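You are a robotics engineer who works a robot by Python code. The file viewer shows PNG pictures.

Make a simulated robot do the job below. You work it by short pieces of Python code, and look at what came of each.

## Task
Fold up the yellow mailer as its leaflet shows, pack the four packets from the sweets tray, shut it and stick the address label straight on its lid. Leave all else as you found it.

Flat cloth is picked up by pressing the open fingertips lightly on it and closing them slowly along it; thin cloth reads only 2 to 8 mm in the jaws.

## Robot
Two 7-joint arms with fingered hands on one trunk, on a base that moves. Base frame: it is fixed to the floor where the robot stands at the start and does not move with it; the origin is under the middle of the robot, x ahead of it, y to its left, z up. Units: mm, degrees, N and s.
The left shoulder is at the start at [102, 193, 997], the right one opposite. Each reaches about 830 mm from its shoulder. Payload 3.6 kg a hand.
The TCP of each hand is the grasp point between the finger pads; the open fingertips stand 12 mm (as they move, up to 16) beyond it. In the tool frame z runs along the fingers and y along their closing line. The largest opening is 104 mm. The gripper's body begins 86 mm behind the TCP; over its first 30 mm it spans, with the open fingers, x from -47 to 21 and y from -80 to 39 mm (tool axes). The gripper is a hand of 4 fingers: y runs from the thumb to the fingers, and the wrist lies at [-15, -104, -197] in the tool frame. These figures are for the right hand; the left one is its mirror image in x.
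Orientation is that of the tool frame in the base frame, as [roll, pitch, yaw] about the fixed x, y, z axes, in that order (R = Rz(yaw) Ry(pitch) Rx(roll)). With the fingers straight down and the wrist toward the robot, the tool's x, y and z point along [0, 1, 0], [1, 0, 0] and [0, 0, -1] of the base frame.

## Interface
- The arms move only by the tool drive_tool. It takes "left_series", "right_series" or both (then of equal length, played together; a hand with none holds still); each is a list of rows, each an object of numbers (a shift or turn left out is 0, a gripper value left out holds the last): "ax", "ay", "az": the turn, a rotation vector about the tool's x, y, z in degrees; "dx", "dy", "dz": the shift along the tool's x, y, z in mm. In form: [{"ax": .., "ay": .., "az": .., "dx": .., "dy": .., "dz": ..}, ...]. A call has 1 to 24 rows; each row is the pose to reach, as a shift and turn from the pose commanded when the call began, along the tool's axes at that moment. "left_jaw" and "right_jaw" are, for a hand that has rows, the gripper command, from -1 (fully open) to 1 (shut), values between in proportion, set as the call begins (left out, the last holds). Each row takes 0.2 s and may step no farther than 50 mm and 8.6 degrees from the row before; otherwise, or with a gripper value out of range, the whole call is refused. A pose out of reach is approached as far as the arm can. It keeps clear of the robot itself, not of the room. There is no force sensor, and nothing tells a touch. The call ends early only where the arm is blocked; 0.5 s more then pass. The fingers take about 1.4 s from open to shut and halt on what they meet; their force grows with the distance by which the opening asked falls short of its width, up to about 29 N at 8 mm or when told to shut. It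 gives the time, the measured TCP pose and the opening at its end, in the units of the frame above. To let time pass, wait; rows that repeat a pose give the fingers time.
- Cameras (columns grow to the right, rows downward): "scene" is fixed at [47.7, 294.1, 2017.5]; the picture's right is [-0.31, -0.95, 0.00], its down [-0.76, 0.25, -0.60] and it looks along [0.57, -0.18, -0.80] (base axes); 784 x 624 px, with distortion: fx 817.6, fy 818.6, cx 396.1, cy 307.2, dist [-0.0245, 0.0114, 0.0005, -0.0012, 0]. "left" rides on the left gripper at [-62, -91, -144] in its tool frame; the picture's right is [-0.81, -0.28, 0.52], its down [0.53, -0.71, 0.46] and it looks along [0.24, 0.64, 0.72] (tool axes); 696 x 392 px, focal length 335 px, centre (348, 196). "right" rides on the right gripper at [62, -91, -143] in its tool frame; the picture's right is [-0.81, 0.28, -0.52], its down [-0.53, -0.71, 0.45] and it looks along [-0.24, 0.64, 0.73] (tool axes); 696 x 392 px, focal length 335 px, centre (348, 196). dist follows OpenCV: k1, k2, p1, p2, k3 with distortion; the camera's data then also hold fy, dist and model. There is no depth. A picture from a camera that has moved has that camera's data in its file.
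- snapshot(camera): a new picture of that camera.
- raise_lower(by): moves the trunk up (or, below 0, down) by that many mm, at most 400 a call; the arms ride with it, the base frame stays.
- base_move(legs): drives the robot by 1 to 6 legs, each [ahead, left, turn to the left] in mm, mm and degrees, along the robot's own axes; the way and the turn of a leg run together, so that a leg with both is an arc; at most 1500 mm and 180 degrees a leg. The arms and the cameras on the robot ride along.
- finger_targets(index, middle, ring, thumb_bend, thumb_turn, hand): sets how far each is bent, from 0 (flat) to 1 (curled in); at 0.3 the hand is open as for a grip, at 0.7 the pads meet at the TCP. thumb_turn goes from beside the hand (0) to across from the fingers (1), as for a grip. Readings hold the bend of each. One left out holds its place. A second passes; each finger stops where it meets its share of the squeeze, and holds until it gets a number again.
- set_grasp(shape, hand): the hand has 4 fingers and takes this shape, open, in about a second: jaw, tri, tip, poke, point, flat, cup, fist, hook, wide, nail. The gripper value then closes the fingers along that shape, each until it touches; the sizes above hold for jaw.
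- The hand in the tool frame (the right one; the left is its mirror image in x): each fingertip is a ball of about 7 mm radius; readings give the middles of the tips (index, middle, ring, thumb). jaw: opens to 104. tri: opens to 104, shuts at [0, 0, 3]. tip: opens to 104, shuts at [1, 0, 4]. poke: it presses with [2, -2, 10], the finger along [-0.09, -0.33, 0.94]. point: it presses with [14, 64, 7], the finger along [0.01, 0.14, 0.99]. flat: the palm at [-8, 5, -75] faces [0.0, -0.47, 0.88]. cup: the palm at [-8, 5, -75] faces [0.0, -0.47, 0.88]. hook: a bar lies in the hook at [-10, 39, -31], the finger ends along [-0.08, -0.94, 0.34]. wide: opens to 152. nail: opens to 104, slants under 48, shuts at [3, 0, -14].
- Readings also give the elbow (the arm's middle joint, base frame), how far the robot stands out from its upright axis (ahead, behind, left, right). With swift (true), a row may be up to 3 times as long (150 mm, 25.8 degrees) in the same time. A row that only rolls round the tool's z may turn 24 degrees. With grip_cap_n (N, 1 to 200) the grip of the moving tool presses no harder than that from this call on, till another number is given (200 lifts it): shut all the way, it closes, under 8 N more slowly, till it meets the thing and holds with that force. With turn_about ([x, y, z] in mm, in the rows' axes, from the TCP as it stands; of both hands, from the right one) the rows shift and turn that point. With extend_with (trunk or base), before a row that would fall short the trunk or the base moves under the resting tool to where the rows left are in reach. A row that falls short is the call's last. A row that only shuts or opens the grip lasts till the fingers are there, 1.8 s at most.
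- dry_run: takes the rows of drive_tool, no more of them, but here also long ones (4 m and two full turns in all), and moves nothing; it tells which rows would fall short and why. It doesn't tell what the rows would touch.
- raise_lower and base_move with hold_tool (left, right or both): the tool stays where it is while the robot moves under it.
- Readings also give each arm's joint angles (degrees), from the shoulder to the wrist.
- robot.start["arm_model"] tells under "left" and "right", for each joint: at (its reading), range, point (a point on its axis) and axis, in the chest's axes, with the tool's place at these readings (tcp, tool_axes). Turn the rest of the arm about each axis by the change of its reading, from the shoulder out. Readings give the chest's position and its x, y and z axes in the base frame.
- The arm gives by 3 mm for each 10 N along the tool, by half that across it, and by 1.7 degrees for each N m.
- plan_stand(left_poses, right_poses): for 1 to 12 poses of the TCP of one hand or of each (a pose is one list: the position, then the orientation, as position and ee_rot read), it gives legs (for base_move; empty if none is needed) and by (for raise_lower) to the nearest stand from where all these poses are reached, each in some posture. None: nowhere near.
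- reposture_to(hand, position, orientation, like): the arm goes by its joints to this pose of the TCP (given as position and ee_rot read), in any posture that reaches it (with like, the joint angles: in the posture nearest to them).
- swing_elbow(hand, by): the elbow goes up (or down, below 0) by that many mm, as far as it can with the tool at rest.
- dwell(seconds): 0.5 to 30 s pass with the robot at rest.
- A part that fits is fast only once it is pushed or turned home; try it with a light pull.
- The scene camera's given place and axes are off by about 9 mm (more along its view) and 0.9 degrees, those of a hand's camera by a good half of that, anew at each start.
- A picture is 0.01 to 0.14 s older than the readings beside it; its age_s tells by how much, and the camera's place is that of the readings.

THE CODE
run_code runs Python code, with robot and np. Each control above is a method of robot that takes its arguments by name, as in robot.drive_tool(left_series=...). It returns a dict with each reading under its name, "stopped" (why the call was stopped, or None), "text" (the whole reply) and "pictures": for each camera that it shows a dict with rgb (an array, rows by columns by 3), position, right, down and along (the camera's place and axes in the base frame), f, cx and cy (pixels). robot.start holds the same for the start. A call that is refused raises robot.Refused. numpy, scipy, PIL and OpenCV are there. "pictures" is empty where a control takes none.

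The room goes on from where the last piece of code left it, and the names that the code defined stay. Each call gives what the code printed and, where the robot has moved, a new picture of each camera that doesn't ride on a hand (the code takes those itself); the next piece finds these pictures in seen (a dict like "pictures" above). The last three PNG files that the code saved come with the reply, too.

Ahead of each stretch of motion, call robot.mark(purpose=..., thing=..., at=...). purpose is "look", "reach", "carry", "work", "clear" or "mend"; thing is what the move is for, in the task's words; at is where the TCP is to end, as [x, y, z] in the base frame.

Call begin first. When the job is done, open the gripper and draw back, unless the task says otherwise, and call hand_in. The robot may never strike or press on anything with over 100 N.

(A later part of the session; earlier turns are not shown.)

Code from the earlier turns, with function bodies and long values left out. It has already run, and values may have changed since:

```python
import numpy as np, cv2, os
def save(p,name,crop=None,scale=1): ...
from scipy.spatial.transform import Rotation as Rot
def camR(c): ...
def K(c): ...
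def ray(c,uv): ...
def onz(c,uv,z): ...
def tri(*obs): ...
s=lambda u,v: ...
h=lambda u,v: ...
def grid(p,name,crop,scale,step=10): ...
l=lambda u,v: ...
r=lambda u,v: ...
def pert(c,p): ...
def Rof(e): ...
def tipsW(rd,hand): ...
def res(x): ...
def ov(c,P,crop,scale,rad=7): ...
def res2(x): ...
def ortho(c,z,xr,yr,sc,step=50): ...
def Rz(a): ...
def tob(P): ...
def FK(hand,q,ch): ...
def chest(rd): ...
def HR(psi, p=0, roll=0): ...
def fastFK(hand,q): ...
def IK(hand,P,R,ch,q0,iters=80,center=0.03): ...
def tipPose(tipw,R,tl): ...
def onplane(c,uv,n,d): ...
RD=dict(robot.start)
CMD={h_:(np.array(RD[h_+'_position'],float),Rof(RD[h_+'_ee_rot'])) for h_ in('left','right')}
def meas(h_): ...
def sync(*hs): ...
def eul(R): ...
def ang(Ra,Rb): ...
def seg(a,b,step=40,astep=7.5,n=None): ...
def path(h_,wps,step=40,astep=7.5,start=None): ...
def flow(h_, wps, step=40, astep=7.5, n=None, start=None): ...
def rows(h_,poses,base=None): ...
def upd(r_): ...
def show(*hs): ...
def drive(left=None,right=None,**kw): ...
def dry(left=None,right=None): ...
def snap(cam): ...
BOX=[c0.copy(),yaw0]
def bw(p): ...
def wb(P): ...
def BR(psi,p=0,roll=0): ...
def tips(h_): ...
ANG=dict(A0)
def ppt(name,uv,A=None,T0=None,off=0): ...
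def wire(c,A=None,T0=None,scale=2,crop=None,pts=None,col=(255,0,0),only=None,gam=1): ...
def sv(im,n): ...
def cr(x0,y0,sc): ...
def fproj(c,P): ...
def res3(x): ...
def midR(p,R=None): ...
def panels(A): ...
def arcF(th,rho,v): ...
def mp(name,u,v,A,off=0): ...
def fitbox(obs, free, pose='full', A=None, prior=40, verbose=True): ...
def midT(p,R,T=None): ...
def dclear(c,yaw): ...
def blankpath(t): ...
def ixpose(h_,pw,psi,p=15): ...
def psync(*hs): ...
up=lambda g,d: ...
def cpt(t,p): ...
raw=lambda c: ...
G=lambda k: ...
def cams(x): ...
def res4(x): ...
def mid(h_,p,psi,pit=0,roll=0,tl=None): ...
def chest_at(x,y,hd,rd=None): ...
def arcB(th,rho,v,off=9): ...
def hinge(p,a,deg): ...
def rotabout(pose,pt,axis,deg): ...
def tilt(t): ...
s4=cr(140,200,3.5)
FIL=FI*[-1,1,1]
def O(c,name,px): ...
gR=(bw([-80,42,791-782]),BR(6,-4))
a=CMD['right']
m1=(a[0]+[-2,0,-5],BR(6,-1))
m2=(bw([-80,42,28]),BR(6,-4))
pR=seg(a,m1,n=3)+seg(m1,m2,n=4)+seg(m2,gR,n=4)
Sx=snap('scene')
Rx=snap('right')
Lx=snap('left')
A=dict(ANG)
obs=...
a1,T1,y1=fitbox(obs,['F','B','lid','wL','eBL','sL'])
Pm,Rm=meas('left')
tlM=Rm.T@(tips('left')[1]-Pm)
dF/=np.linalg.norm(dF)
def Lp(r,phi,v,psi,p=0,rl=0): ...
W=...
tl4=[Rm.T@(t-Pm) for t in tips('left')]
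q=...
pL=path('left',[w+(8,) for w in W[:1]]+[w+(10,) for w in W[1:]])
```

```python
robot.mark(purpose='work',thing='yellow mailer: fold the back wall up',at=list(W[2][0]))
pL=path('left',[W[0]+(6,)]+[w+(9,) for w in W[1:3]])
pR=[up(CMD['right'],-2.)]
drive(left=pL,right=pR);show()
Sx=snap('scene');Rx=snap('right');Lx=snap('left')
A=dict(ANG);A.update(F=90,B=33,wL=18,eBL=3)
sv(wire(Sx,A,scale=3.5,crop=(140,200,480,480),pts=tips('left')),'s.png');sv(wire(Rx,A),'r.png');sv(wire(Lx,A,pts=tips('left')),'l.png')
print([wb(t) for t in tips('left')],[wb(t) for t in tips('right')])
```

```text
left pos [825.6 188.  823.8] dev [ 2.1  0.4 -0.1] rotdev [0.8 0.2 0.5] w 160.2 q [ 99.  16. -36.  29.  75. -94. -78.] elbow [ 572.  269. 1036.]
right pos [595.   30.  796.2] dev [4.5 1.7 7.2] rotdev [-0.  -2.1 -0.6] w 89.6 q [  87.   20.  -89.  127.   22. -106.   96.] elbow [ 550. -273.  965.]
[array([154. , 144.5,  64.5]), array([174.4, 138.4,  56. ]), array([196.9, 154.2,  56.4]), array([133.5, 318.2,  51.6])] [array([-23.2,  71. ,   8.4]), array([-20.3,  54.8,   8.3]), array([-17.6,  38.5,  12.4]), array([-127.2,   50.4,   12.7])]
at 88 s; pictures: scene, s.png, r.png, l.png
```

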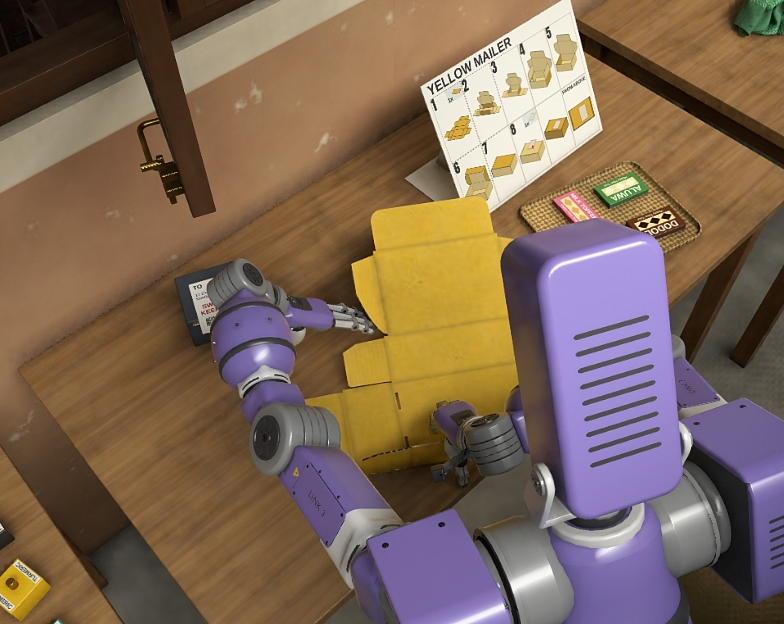

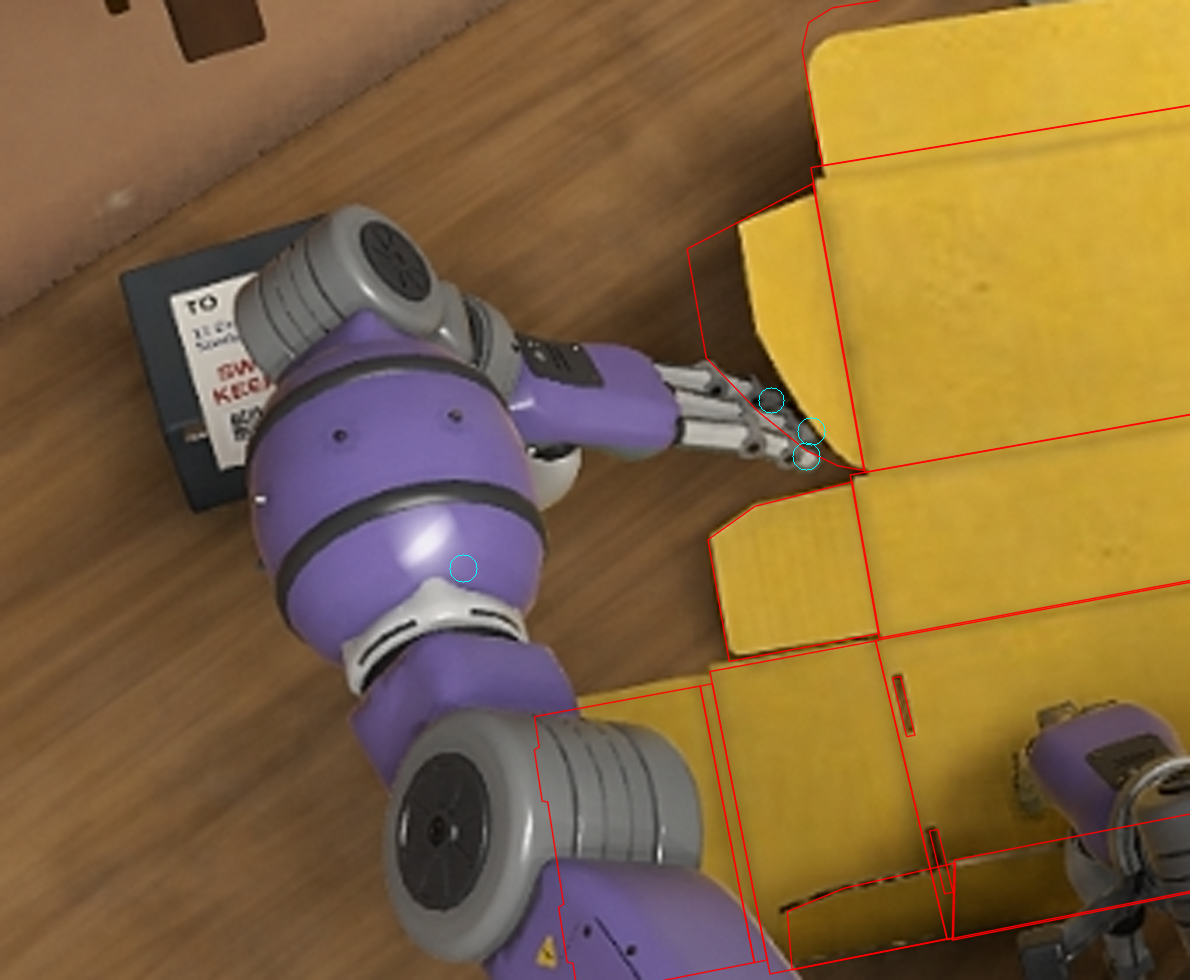

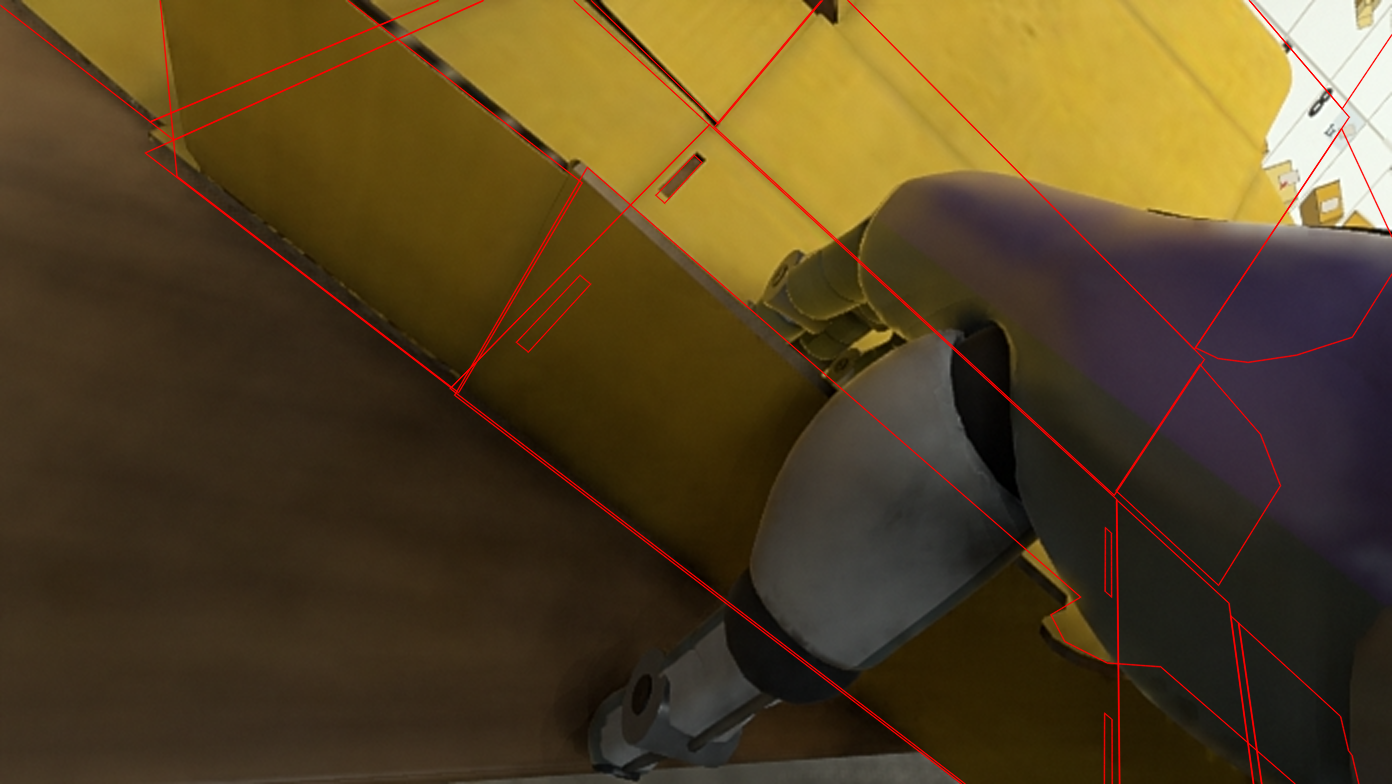

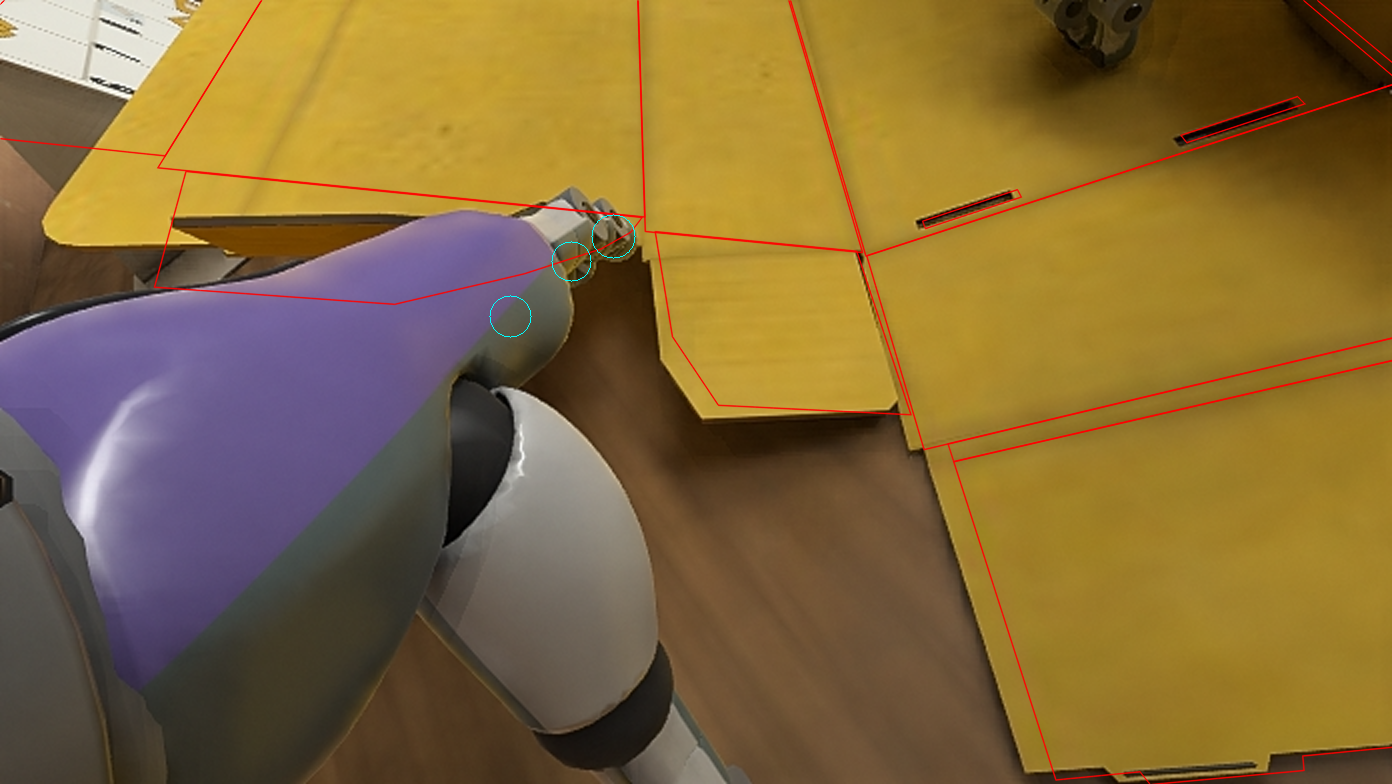

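```python
obs=[O(Sx,'slotLB',s4(902,706)),O(Sx,'cLB',s4(877,640)),O(Sx,'lidL',s4(866,471)),O(Sx,'lidLtop',s4(817,179)),O(Sx,'wingL1',s4(738,226)),O(Sx,'wingL2',s4(756,325)),O(Sx,'earLB',s4(709,540)),
O(Rx,'slotLB',h(680,177)),O(Rx,'cLB',h(716,124)),O(Rx,'lidL',h(836,22)),O(Rx,'frontL',h(580,163)),O(Rx,'sideLF',h(149,134)),
O(Lx,'sideLB',h(909,450)),O(Lx,'flapLB',h(1024,772)),O(Lx,'cLB',h(858,253)),O(Lx,'earLB',h(702,419)),O(Lx,'slotLB',h(967,209)),O(Lx,'slotLF',h(1237,122)),O(Lx,'wingL1',h(173,218))]
A=dict(ANG);A.update(F=90,B=25,wL=45,eBL=3)
a1,T1,y1=fitbox(obs,['F','B','lid','wL','eBL','sL'],A=A)
sv(wire(Sx,a1,T1,scale=3.5,crop=(140,200,480,480),pts=tips('left')),'s.png');sv(wire(Lx,a1,T1,pts=tips('left')),'l.png')
def inpanel(P,name,A,T0=None):
    T0=T0 or(BOX[0],Rz(BOX[1]));T=panels(A)[name][0];p=(np.array(P)-T0[0])@T0[1];return (np.linalg.inv(T)@np.r_[p,1])[:3]
for n in('B','lid','wL'): print(n,[np.round(inpanel(t,n,a1,T1)) for t in tips('left')[:3]])
print(RD['left_bend'],RD['left_fingertips'])
```

```text
pos [661.1 -35.4 780.5] roll,pitch [0.7 0.3] yaw -7.54 {'F': (88.3, 1.2), 'B': (22.6, 1.1), 'lid': (1.0, 1.6), 'wL': (49.7, 1.4), 'eBL': (3.1, 1.2), 'sL': (-0.3, 0.8)}
res [0.9 1.4 0.7 1.5 0.8 1.2 2.  1.1 2.1 1.7 0.4 0.5 1.5 1.8 0.5 0.8 0.9 0.8 1.7]
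B [array([171., 148.,  34.]), array([186., 143.,  18.]), array([207., 159.,  10.])]
lid [array([171., 148.,  33.]), array([187., 143.,  18.]), array([207., 159.,   9.])]
wL [array([171., 161.,  -3.]), array([187., 145.,  -9.]), array([207., 149., -27.])]
[0.01, 0.0, 0.0, 0.07, 1.0] [[-12.1, 95.9, -24.8], [7.2, 107.1, -19.6], [32.6, 97.3, -23.6], [13.3, -76.9, -9.0]]
at 88 s; pictures: s.png, l.png
```

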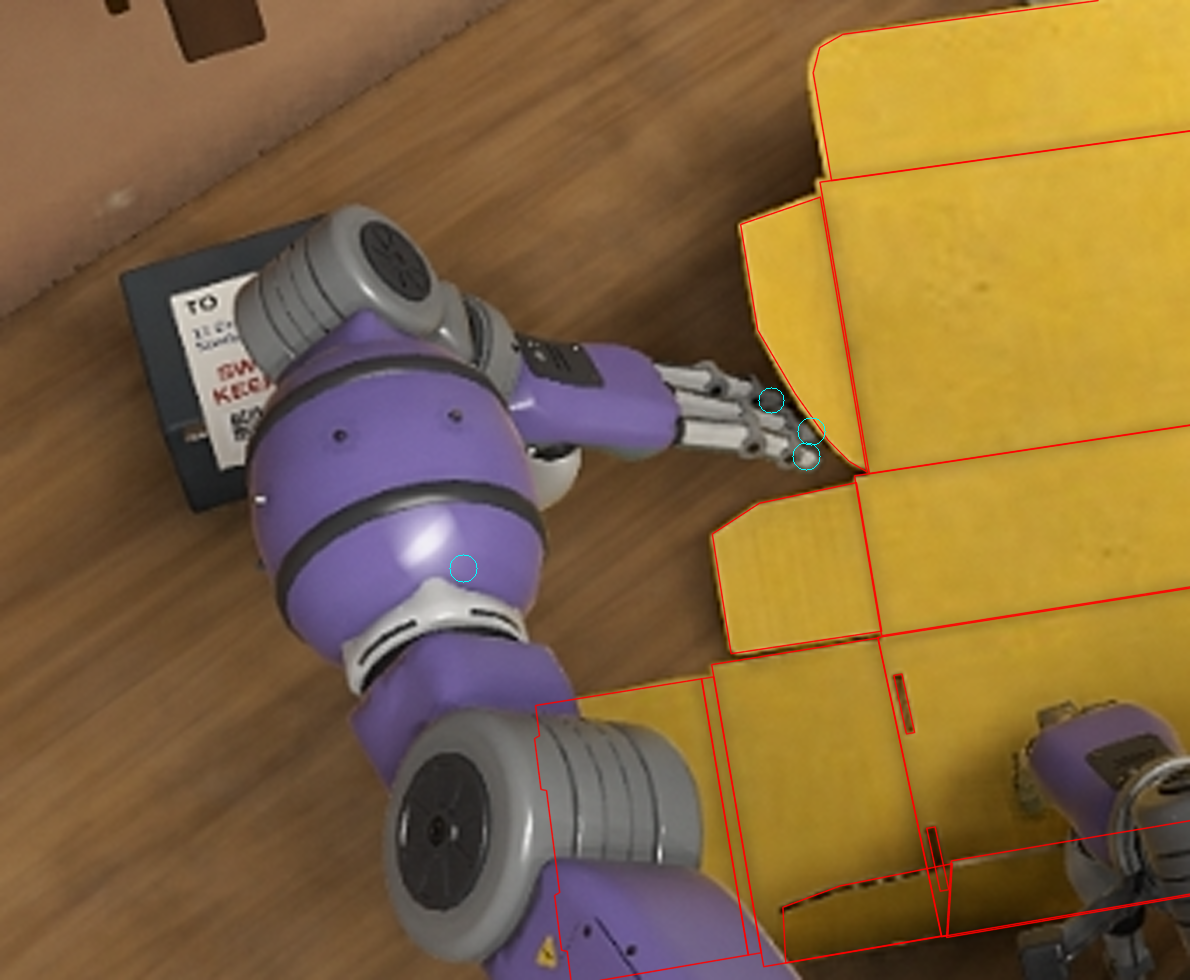

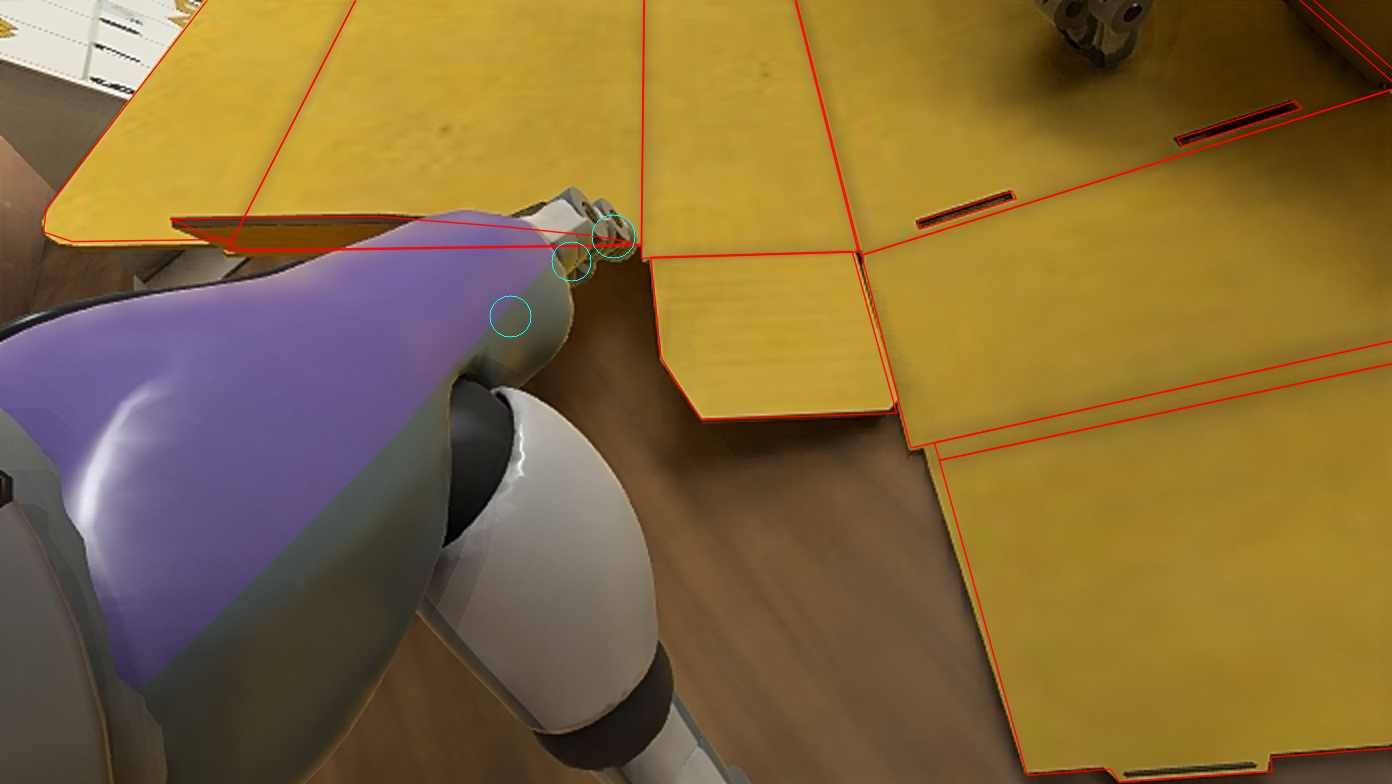

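```python
BOX[0]=np.array([661.1,-35.4,782.]);BOX[1]=-7.54
print(RD['stands out'],RD['robot x, y, heading'])
FML=np.array([10.5,106,-19.7])
def Lq(u,v,w,psi,p=0,rl=0,tl=FML):
    R=BR(psi,p)@Rot.from_rotvec(-dF*np.radians(rl)).as_matrix();return tipPose(bw([u,v,w]),R,tl)
def Li(th,rho,v,psi,p=0,rl=0): return Lq(*arcB(th,rho,v),psi,p,rl,tl=np.array(FIL))
print(FIL)
tl4=[np.array(FIL),FML,np.array([31,97,-24.]),np.array([-2,-78,-7.])]
W=[Lq(220,190,8,-86,-4,-8),Lq(220,102,7,-86,-4,-8),Li(25,112,105,-87,-2,-10),Li(45,105,102,-88,0,-10),Li(70,92,100,-90,0,-5),Li(100,80,98,-90,0,0),Li(138,76,98,-90,0,0)]
for bx,by,hd in[(212,-11.6,-12),(212,-11.6,-16),(230,-20,-12),(225,-30,-10)]:
    ch=chest_at(bx,by,hd);print(bx,by,hd)
    q,e,_=IK('right',*CMD['right'],ch,RD['right_joint angles']);print(' R',np.round(q),round(e,1))
    q=RD['left_joint angles']
    for w in W:
        q,e,_=IK('left',w[0],w[1],ch,q);print(' L',np.round(q),round(e,1),[np.round(wb(w[0]+w[1]@t)) for t in tl4] if hd==-16 else '')
```

```text
[695.0, 270.0, 362.0, 333.0] [212.6, -11.6, 2.1]
[-11.1  98.6 -25.7]
212 -11.6 -12
 R [ 100.    6. -100.  117.   33.  -94.   98.] 0.0
 L [  98.   31.  -32.   17.   74.  -87. -112.] 20.5 
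 L [  97.   27.  -43.   24.   83.  -82. -101.] 0.0 
 L [ 95.  34. -49.  39.  92. -81. -96.] 0.0 
 L [ 93.  41. -51.  54.  98. -81. -89.] 0.0 
 L [ 91.  49. -54.  67. 103. -81. -80.] 0.0 
 L [ 85.  56. -54.  81. 105. -79. -71.] 0.0 
 L [ 74.  62. -48.  92. 104. -74. -68.] 0.0 
212 -11.6 -16
 R [  98.    2. -100.  114.   32.  -93.   95.] 0.0
 L [ 102.   33.  -34.    6.   76.  -86. -118.] 13.0 [array([198., 197.,  12.]), array([220., 190.,   8.]), array([240., 199.,  15.]), array([208., 374.,   7.])]
 L [ 170.  -23.  -23.    2.   85.  -96. -172.] 1003.0 [array([198., 109.,  11.]), array([220., 102.,   7.]), array([240., 111.,  14.]), array([208., 286.,   6.])]
 L [ 170.  -23.  -14.    2.   93. -100. -172.] 1023.8 [array([188., 105.,  39.]), array([210.,  97.,  36.]), array([230., 105.,  44.]), array([205., 282.,  29.])]
 L [ 170.  -23.  -13.    2.   94. -111. -172.] 972.3 [array([163., 102.,  68.]), array([185.,  94.,  65.]), array([205., 102.,  73.]), array([183., 278.,  52.])]
 L [ 170.  -23.  -19.    2.   87. -115. -172.] 902.2 [array([122., 100.,  83.]), array([144.,  92.,  79.]), array([165., 100.,  85.]), array([140., 276.,  66.])]
 L [ 170.  -23.  -23.    2.   82. -109. -172.] 886.8 [array([77., 98., 80.]), array([99., 91., 74.]), array([120., 100.,  79.]), array([ 87., 275.,  62.])]
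 L [ 170.  -23.  -20.    2.   84. -102. -172.] 931.0 [array([32., 98., 58.]), array([54., 91., 52.]), array([ 74., 100.,  56.]), array([ 41., 275.,  39.])]
230 -20 -12
 R [ 100.    4. -102.  118.   33.  -96.  102.] 0.0
 L [ 103.   29.  -37.    5.   77.  -86. -119.] 8.3 
 L [ 170.  -23.  -31.    2.   81. -105. -172.] 916.8 
 L [ 170.  -23.  -25.    2.   86.  -96. -172.] 948.4 
 L [ 170.  -23.  -17.    2.   93. -101. -172.] 957.1 
 L [ 170.  -23.  -16.    2.   93. -111. -172.] 912.3 
 L [ 170.  -23.  -21.    2.   88. -115. -172.] 868.5 
 L [ 170.  -23.  -25.    2.   83. -111. -172.] 868.2 
225 -30 -10
 R [ 101.    4. -102.  117.   34.  -96.  103.] 0.0
 L [  98.   31.  -34.   18.   75.  -87. -113.] 18.7 
 L [ 95.  29. -47.  30.  87. -82. -99.] 0.0 
 L [ 94.  35. -51.  42.  94. -81. -96.] 0.0 
 L [ 92.  42. -52.  56.  99. -81. -89.] 0.0 
 L [ 91.  50. -55.  69. 104. -81. -80.] 0.0 
 L [ 85.  57. -54.  82. 106. -79. -72.] 0.0 
 L [ 74.  63. -49.  93. 105. -74. -70.] 0.0
at 88 s; pictures: none, as the robot has not moved
```

```python
W=[Lq(182,156,30,-81,-2,0),Lq(186,160,9,-81,-3,-8),Lq(212,158,7,-82,-3,-10),Lq(214,104,7,-85,-3,-10),Li(25,110,106,-87,-2,-10),Li(45,105,102,-88,0,-10),Li(70,92,100,-90,0,-5),Li(100,80,98,-90,0,0),Li(138,76,98,-90,0,0)]
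for bx,by,hd in[(212,-11.6,-12),(226,-14,-12),(226,-14,-15)]:
    ch=chest_at(bx,by,hd);print(bx,by,hd)
    q,e,_=IK('right',*CMD['right'],ch,RD['right_joint angles']);print(' R',np.round(q),round(e,1))
    q,e,_=IK('left',*CMD['left'],ch,RD['left_joint angles']);print(' L0',np.round(q),round(e,1));q0=q
    for w in W:
        q,e,_=IK('left',w[0],w[1],ch,q0);print(' L',np.round(q),round(e,1),[np.round(wb(w[0]+w[1]@t)) for t in tl4] if hd==-15 else '')
save(Sx,'s.png',crop=(200,300,784,624),scale=2.3)
```

```text
212 -11.6 -12
 R [ 100.    6. -100.  117.   33.  -94.   98.] 0.0
 L0 [ 90.  48. -53.  57. 103. -84. -68.] 0.0
 L [ 89.  45. -51.  50.  98. -82. -83.] 0.0 
 L [ 86.  44. -47.  49.  95. -78. -91.] 0.0 
 L [  93.   35.  -45.   30.   90.  -81. -102.] 0.0 
 L [ 93.  32. -48.  35.  90. -79. -98.] 0.0 
 L [ 95.  34. -50.  40.  93. -81. -96.] 0.0 
 L [ 93.  41. -52.  54.  98. -81. -89.] 0.0 
 L [ 91.  49. -55.  67. 103. -81. -80.] 0.0 
 L [ 85.  56. -53.  81. 105. -79. -70.] 0.0 
 L [ 74.  62. -48.  92. 104. -74. -68.] 0.0 
226 -14 -12
 R [ 100.    5. -102.  118.   33.  -95.  101.] 0.0
 L0 [ 88.  52. -52.  62. 103. -83. -66.] 0.0
 L [ 87.  49. -50.  57.  99. -80. -80.] 0.0 
 L [ 83.  48. -47.  56.  96. -77. -88.] 0.0 
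 L [ 89.  40. -46.  41.  93. -79. -97.] 0.0 
 L [ 90.  37. -49.  45.  92. -78. -93.] 0.0 
 L [ 92.  39. -51.  48.  95. -80. -92.] 0.0 
 L [ 90.  45. -51.  60.  99. -80. -86.] 0.0 
 L [ 89.  52. -54.  72. 103. -80. -78.] 0.0 
 L [ 83.  59. -52.  85. 105. -78. -69.] 0.0 
 L [ 71.  64. -46.  96. 104. -73. -67.] 0.0 
226 -14 -15
 R [  99.    2. -101.  117.   33.  -94.   98.] 0.0
 L0 [ 84.  56. -48.  65. 104. -83. -65.] 0.0
 L [ 83.  53. -47.  60. 100. -80. -79.] 0.0 [array([160., 160.,  36.]), array([182., 156.,  30.]), array([201., 168.,  35.]), array([141., 336.,  24.])]
 L [ 79.  52. -44.  59.  97. -76. -87.] 0.0 [array([163., 165.,  13.]), array([186., 160.,   9.]), array([205., 170.,  16.]), array([158., 343.,   5.])]
 L [ 85.  45. -44.  46.  94. -79. -95.] 0.0 [array([189., 164.,  10.]), array([212., 158.,   7.]), array([231., 168.,  15.]), array([191., 342.,   3.])]
 L [ 87.  42. -47.  49.  93. -77. -91.] 0.0 [array([192., 111.,  10.]), array([214., 104.,   7.]), array([234., 113.,  15.]), array([203., 288.,   3.])]
 L [ 89.  44. -49.  53.  96. -79. -90.] 0.0 [array([186., 106.,  38.]), array([208.,  98.,  35.]), array([228., 106.,  43.]), array([203., 283.,  28.])]
 L [ 87.  50. -49.  64. 100. -79. -85.] 0.0 [array([163., 102.,  68.]), array([185.,  94.,  65.]), array([205., 102.,  73.]), array([183., 278.,  52.])]
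 L [ 85.  56. -51.  75. 104. -79. -77.] 0.0 [array([122., 100.,  83.]), array([144.,  92.,  79.]), array([165., 100.,  85.]), array([140., 276.,  66.])]
 L [ 78.  63. -48.  87. 106. -77. -69.] 0.0 [array([77., 98., 80.]), array([99., 91., 74.]), array([120., 100.,  79.]), array([ 87., 275.,  62.])]
 L [ 64.  68. -40.  98. 105. -72. -68.] 0.0 [array([32., 98., 58.]), array([54., 91., 52.]), array([ 74., 100.,  56.]), array([ 41., 275.,  39.])]
at 88 s; pictures: s.png
```

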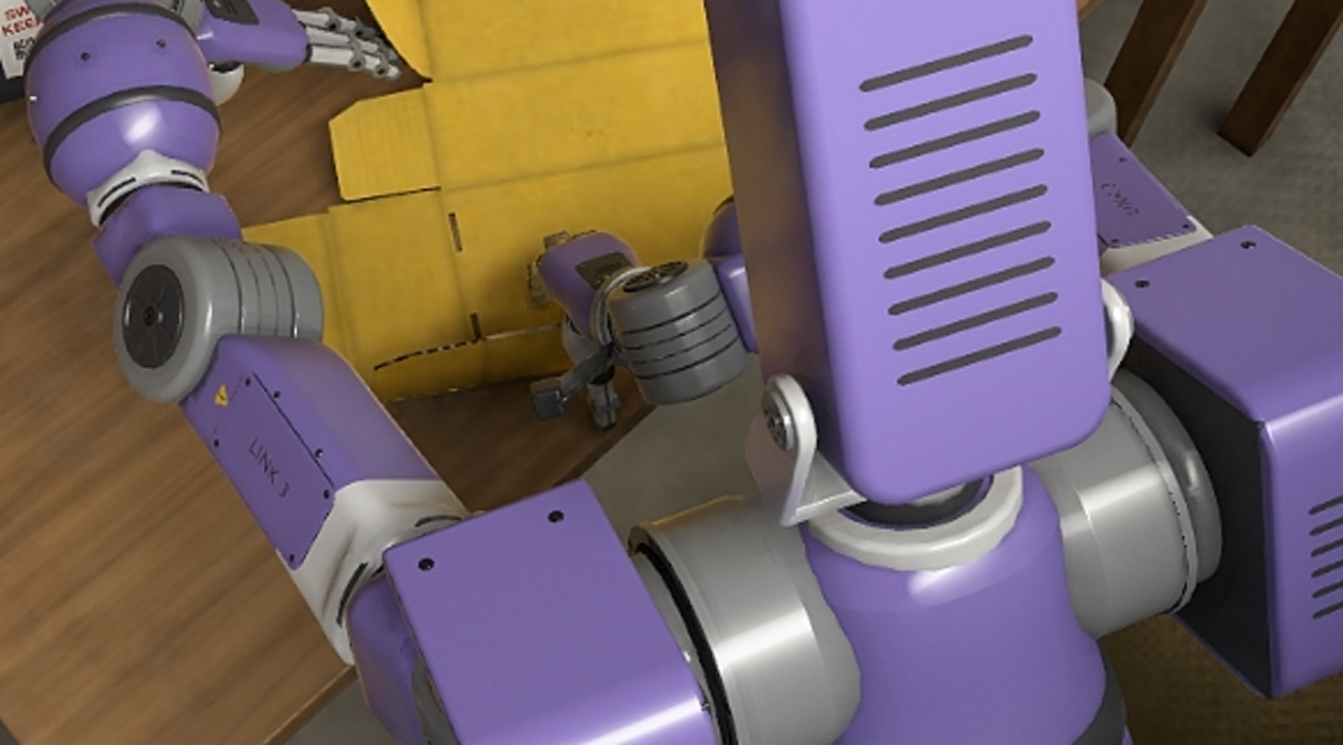

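```python
robot.mark(purpose='mend',thing='yellow mailer: get the fingers under the lid',at=list(CMD['left'][0]))
upd(robot.finger_targets(hand='left',thumb_turn=0.45,thumb_bend=0.0));print(RD['left_fingertips'],RD['left_bend'])
P0=(meas('left'),meas('right'))
r_=upd(robot.base_move(legs=[[0,0,-15]],hold_tool='both'));print(r_['text'][:500]);print(RD['robot x, y, heading']);show()
Sx=snap('scene');Rx=snap('right');Lx=snap('left')
sv(wire(Sx,a1,scale=3.5,crop=(140,200,480,480),pts=tips('left')),'s.png');sv(wire(Rx,a1),'r.png');sv(wire(Lx,a1,pts=tips('left')),'l.png')
print([wb(t) for t in tips('left')],[wb(t) for t in tips('right')])
```

```text
[[-12.1, 95.9, -24.8], [6.5, 108.2, -22.5], [32.6, 97.3, -23.6], [-40.3, -78.1, -13.0]] [0.01, 0.0, 0.0, 0.06, 0.73]
time: 92.1
left_position: [824.5, 184.9, 823.9]
left_ee_rot: [-178.5, 9.0, 7.3]
left_gripper_width: 165.3
left_shape: fingers
left_bend: [0.01, 0.0, 0.0, 0.02, 0.44]
left_fingertips: [[-12.1, 95.9, -24.8], [10.4, 106.1, -20.5], [32.6, 97.3, -23.6], [-76.7, -72.0, -35.9]]
left_joint angles: [81.0, 42.2, -27.6, 56.8, 84.7, -94.7, -67.3]
left_elbow: [569.7, 308.9, 994.4]
right_position: [594.2, 28.2, 795.5]
right_ee_rot: [-178.2, 0.0, 91.9]
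right_gripper_width: 89.3
right_shape: jaw
right_bend: [0.
[208.8, -11.7, -12.8]
left pos [824.5 184.9 823.9] dev [ 1.  -2.7 -0. ] rotdev [ 0.1  0.3 -0.4] w 165.3 q [ 81.  42. -28.  57.  85. -95. -67.] elbow [570. 309. 994.]
right pos [594.2  28.2 795.5] dev [ 3.7 -0.1  6.5] rotdev [ 0.1 -2.2 -0.5] w 89.3 q [  88.    6.  -92.  117.   23. -100.   87.] elbow [ 502. -276.  962.]
[array([149.6, 144.4,  65.8]), array([173. , 140.1,  57.8]), array([192.5, 154.3,  57.6]), array([ 47.4, 290.6,  91.2])] [array([-24.2,  68.2,   7.8]), array([-20.9,  52.1,   7.6]), array([-17.8,  35.8,  11.7]), array([-127.7,   45.1,   11.9])]
at 92 s; pictures: scene, s.png, r.png, l.png
```

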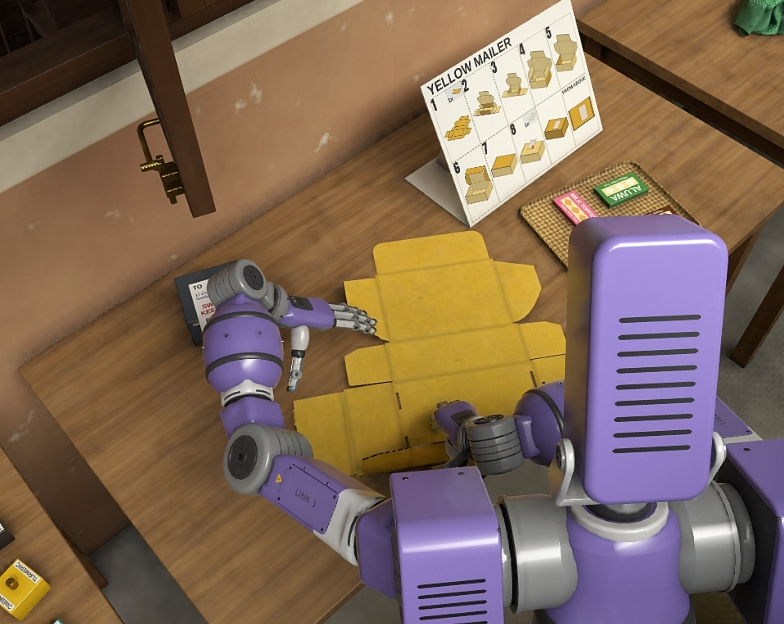

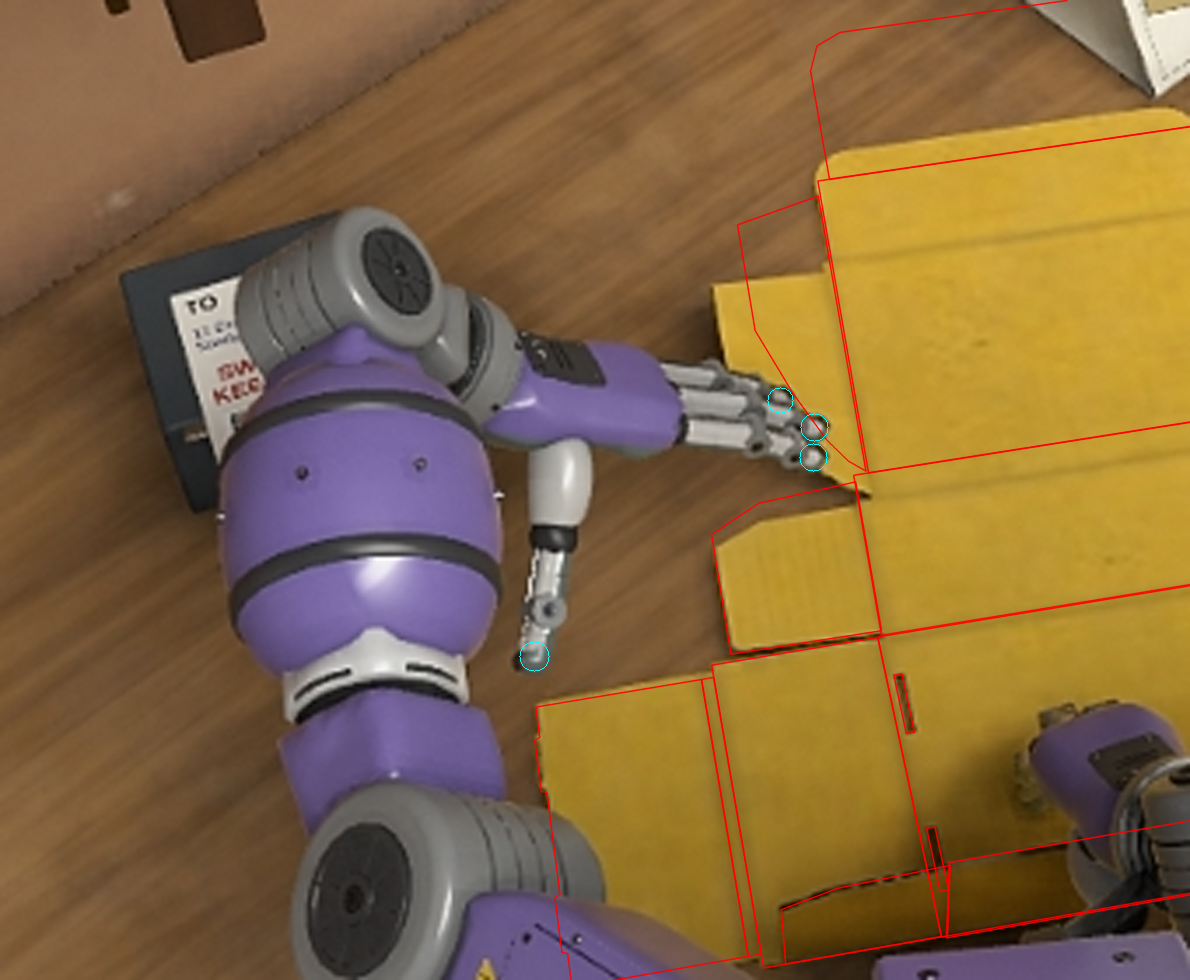

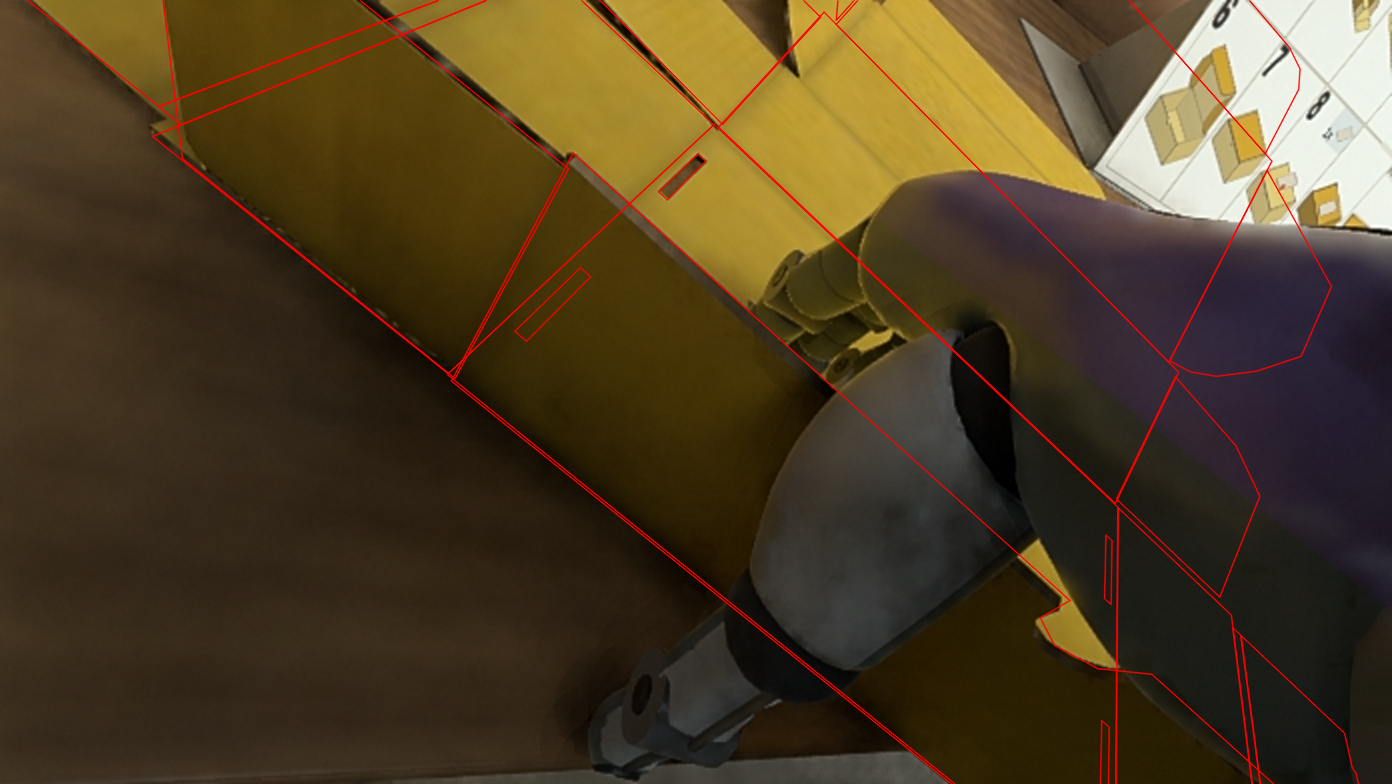

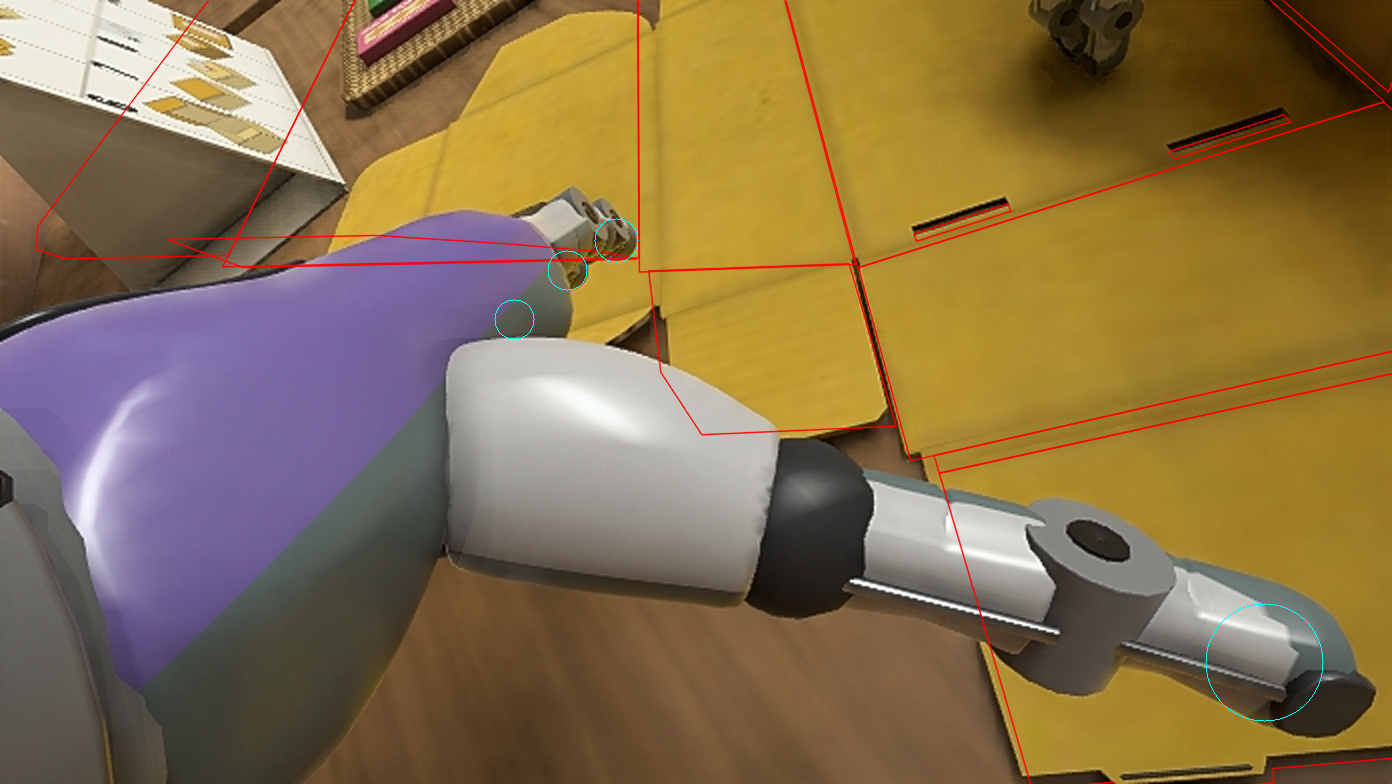

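```python
obs=[O(Sx,'slotLB',s4(904,705)),O(Sx,'cLB',s4(878,638)),O(Sx,'lidL',s4(870,495)),O(Sx,'lidLtop',s4(822,264)),O(Sx,'wingL1',s4(711,285)),O(Sx,'earLB',s4(714,547)),O(Sx,'sideLB',s4(709,663)),O(Sx,'flapLB',s4(537,705)),
O(Rx,'slotLB',h(681,178)),O(Rx,'cLB',h(719,127)),O(Rx,'lidL',h(797,74)),O(Rx,'frontL',h(573,156)),O(Rx,'sideLF',h(151,129)),
O(Lx,'sideLB',h(906,453)),O(Lx,'flapLB',h(1019,776)),O(Lx,'cLB',h(855,260)),O(Lx,'lidL',h(655,306)),O(Lx,'slotLB',h(961,217)),O(Lx,'slotLF',h(1228,129))]
A=dict(ANG);A.update(F=90,B=0,wL=24,eBL=3)
a1,T1,y1=fitbox(obs,['F','B','wL','eBL'],A=A)
BOX[0]=np.r_[T1[0][:2],782.];BOX[1]=y1;ANG.update(wL=a1['wL'],eBL=a1['eBL'])
psync('left')
tl4[3]=np.array([-76.7,-72,-35.9])
W=[Lq(180,163,40,-81,1,4),Lq(183,168,11,-81,2,0),Lq(200,165,7,-81,3,0),Lq(218,152,7,-82,3,0),Lq(218,100,7,-85,3,0),Li(25,112,103,-87,3,-3),Li(45,105,100,-88,1,-5)]
ch=chest(RD)
for w in W:
    q,e,pts=IK('left',w[0],w[1],ch,RD['left_joint angles']);print(' L',np.round(q),round(e,1),[np.round(wb(w[0]+w[1]@t)) for t in tl4],np.round(pts[5]))
pL=flow('left',W[:4],step=14)+path('left',[W[4]+(9,),W[5]+(10,),W[6]+(12,)],start=W[3]);print(len(pL));dry(left=pL)
```

```text
pos [659.5 -36.1 782.6] roll,pitch [0.2 0.1] yaw -8.07 {'F': (87.4, 1.1), 'B': (0.5, 0.7), 'wL': (29.1, 2.2), 'eBL': (3.5, 2.5)}
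res [1.  1.8 0.4 1.  0.3 0.7 1.2 1.1 2.7 0.9 2.4 0.  1.3 1.4 2.8 0.2 1.2 0.4 1.9]
 L [ 89.  46. -47.  46. 100. -85. -83.] 0.0 [array([158., 166.,  47.]), array([180., 163.,  40.]), array([199., 176.,  43.]), array([ 62., 322.,  59.])] [866. 314. 995.]
 L [ 86.  42. -42.  39.  96. -84. -93.] 0.0 [array([160., 172.,  17.]), array([183., 168.,  11.]), array([202., 180.,  15.]), array([ 69., 331.,  21.])] [865. 321. 963.]
 L [  94.   33.  -35.   17.   86.  -87. -104.] 0.0 [array([177., 169.,  13.]), array([200., 165.,   7.]), array([219., 177.,  11.]), array([ 86., 328.,  14.])] [882. 319. 955.]
 L [ 101.   26.  -30.    2.   76.  -85. -111.] 12.9 [array([196., 157.,  13.]), array([218., 152.,   7.]), array([237., 164.,  11.]), array([107., 317.,  14.])] [887. 299. 960.]
 L [ 101.   22.  -35.    4.   81.  -85. -108.] 7.1 [array([196., 106.,  13.]), array([218., 100.,   7.]), array([238., 111.,  11.]), array([116., 270.,  14.])] [898. 249. 958.]
 L [  96.   29.  -42.   25.   90.  -86. -100.] 0.0 [array([188., 103.,  39.]), array([210.,  96.,  35.]), array([230., 106.,  39.]), array([117., 272.,  37.])] [902. 248. 983.]
 L [ 92.  41. -51.  51.  99. -83. -87.] 0.0 [array([163., 100.,  68.]), array([185.,  92.,  64.]), array([205., 101.,  69.]), array([ 98., 271.,  70.])] [ 878.  242. 1020.]
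21
left hand would fall short: row 7, 8, 9, 10, 11, 12, 13, 14, 15 (row 7: the arm is stretched; short by 8.0 mm and 0.0 degrees; another posture of the arm reaches the last pose; with extend_with the robot looks for a place from which the rows are in reach)
left fingertips at the last pose, as now bent (base frame): [[835.0, 43.0, 848.0], [856.0, 29.0, 845.0], [879.0, 34.0, 851.0], [795.0, 219.0, 852.0]]
at 92 s; pictures: scene
```

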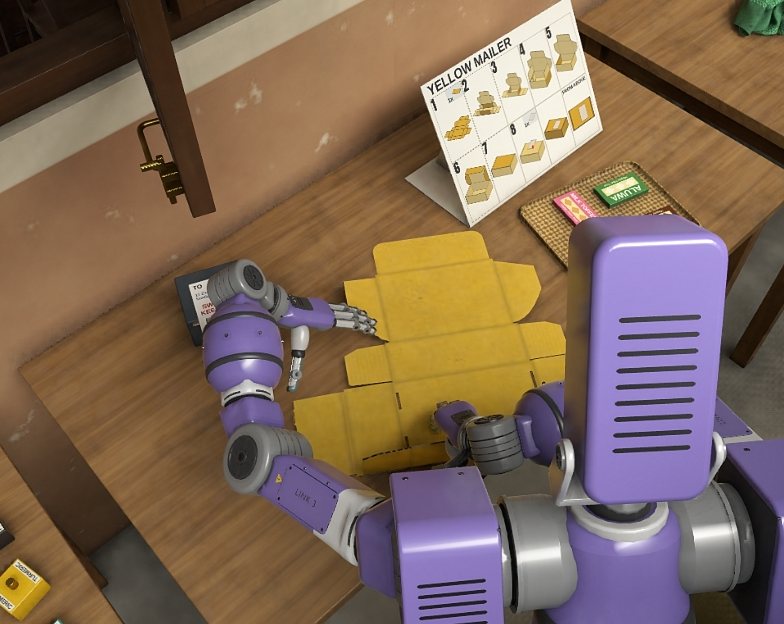

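```python
W=[Lq(180,163,40,-80,1,4),Lq(183,168,11,-78,2,0),Lq(197,163,7,-77,2.5,0),Lq(207,148,7,-76,2.5,0),Lq(213,100,7,-79,2.5,0),Li(25,108,102,-84,2.5,-3),Li(45,104,100,-88,1,-5)]
for w in W:
    q,e,pts=IK('left',w[0],w[1],ch,RD['left_joint angles']);print(' L',np.round(q),round(e,1),[np.round(wb(w[0]+w[1]@t)) for t in tl4],np.round(pts[5]))
pA=flow('left',W[:4],step=14)+path('left',[W[4]+(9,)],start=W[3]);pB=path('left',[W[5]+(10,),W[6]+(12,)],start=W[4])
if 'every row is in reach' in dry(left=pA+pB):
    robot.mark(purpose='work',thing='yellow mailer: fold the back wall up',at=list(W[4][0]))
    drive(left=pA);show()
    Sx=snap('scene');Lx=snap('left')
    A=dict(ANG);A.update(B=11)
    sv(wire(Sx,A,scale=3.5,crop=(140,200,480,480),pts=tips('left')),'s.png');sv(wire(Lx,A,pts=tips('left')),'l.png')
    print([wb(t) for t in tips('left')])
```

```text
L [ 87.  47. -47.  48. 100. -85. -81.] 0.0 [array([158., 166.,  47.]), array([180., 163.,  40.]), array([198., 176.,  43.]), array([ 59., 320.,  59.])] [862. 314. 995.]
 L [ 82.  45. -40.  46.  96. -82. -87.] 0.0 [array([160., 171.,  17.]), array([183., 168.,  11.]), array([201., 181.,  15.]), array([ 61., 324.,  21.])] [854. 321. 963.]
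 L [ 84.  41. -38.  40.  94. -82. -89.] 0.0 [array([174., 166.,  13.]), array([197., 163.,   7.]), array([215., 177.,  11.]), array([ 72., 317.,  15.])] [863. 315. 957.]
 L [ 84.  39. -38.  40.  93. -80. -86.] 0.0 [array([184., 150.,  13.]), array([207., 148.,   7.]), array([225., 162.,  11.]), array([ 79., 300.,  15.])] [867. 299. 957.]
 L [ 86.  35. -41.  40.  91. -80. -85.] 0.0 [array([190., 103.,  13.]), array([213., 100.,   7.]), array([231., 113.,  11.]), array([ 93., 259.,  15.])] [878. 251. 957.]
 L [ 91.  35. -44.  39.  94. -83. -90.] 0.0 [array([184., 102.,  37.]), array([207.,  96.,  33.]), array([226., 107.,  38.]), array([105., 267.,  37.])] [887. 248. 983.]
 L [ 92.  41. -51.  51.  99. -83. -87.] 0.0 [array([162., 100.,  67.]), array([184.,  92.,  63.]), array([205., 101.,  69.]), array([ 97., 271.,  70.])] [ 877.  242. 1019.]
every row is in reach
left fingertips at the last pose, as now bent (base frame): [[834.0, 43.0, 847.0], [855.0, 29.0, 844.0], [878.0, 34.0, 850.0], [795.0, 219.0, 851.0]]
left pos [869.  137.  762.7] dev [ 0.4 -0.3 -2. ] rotdev [ 0.3  0.5 -0.2] w 165.3 q [ 84.  32. -28.  40.  80. -84. -85.] elbow [593. 252. 989.]
right pos [596.7  27.  796.9] dev [ 6.2 -1.3  7.9] rotdev [-0.  -2.4 -0.4] w 89.8 q [  88.    6.  -92.  117.   23. -100.   87.] elbow [ 502. -276.  962.]
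[array([189.2, 105.4,   9.3]), array([214.6,  97.1,   8.7]), array([233.4, 112.3,   7.7]), array([ 94.4, 258.6,  14.5])]
at 95 s; pictures: scene, s.png, l.png
```

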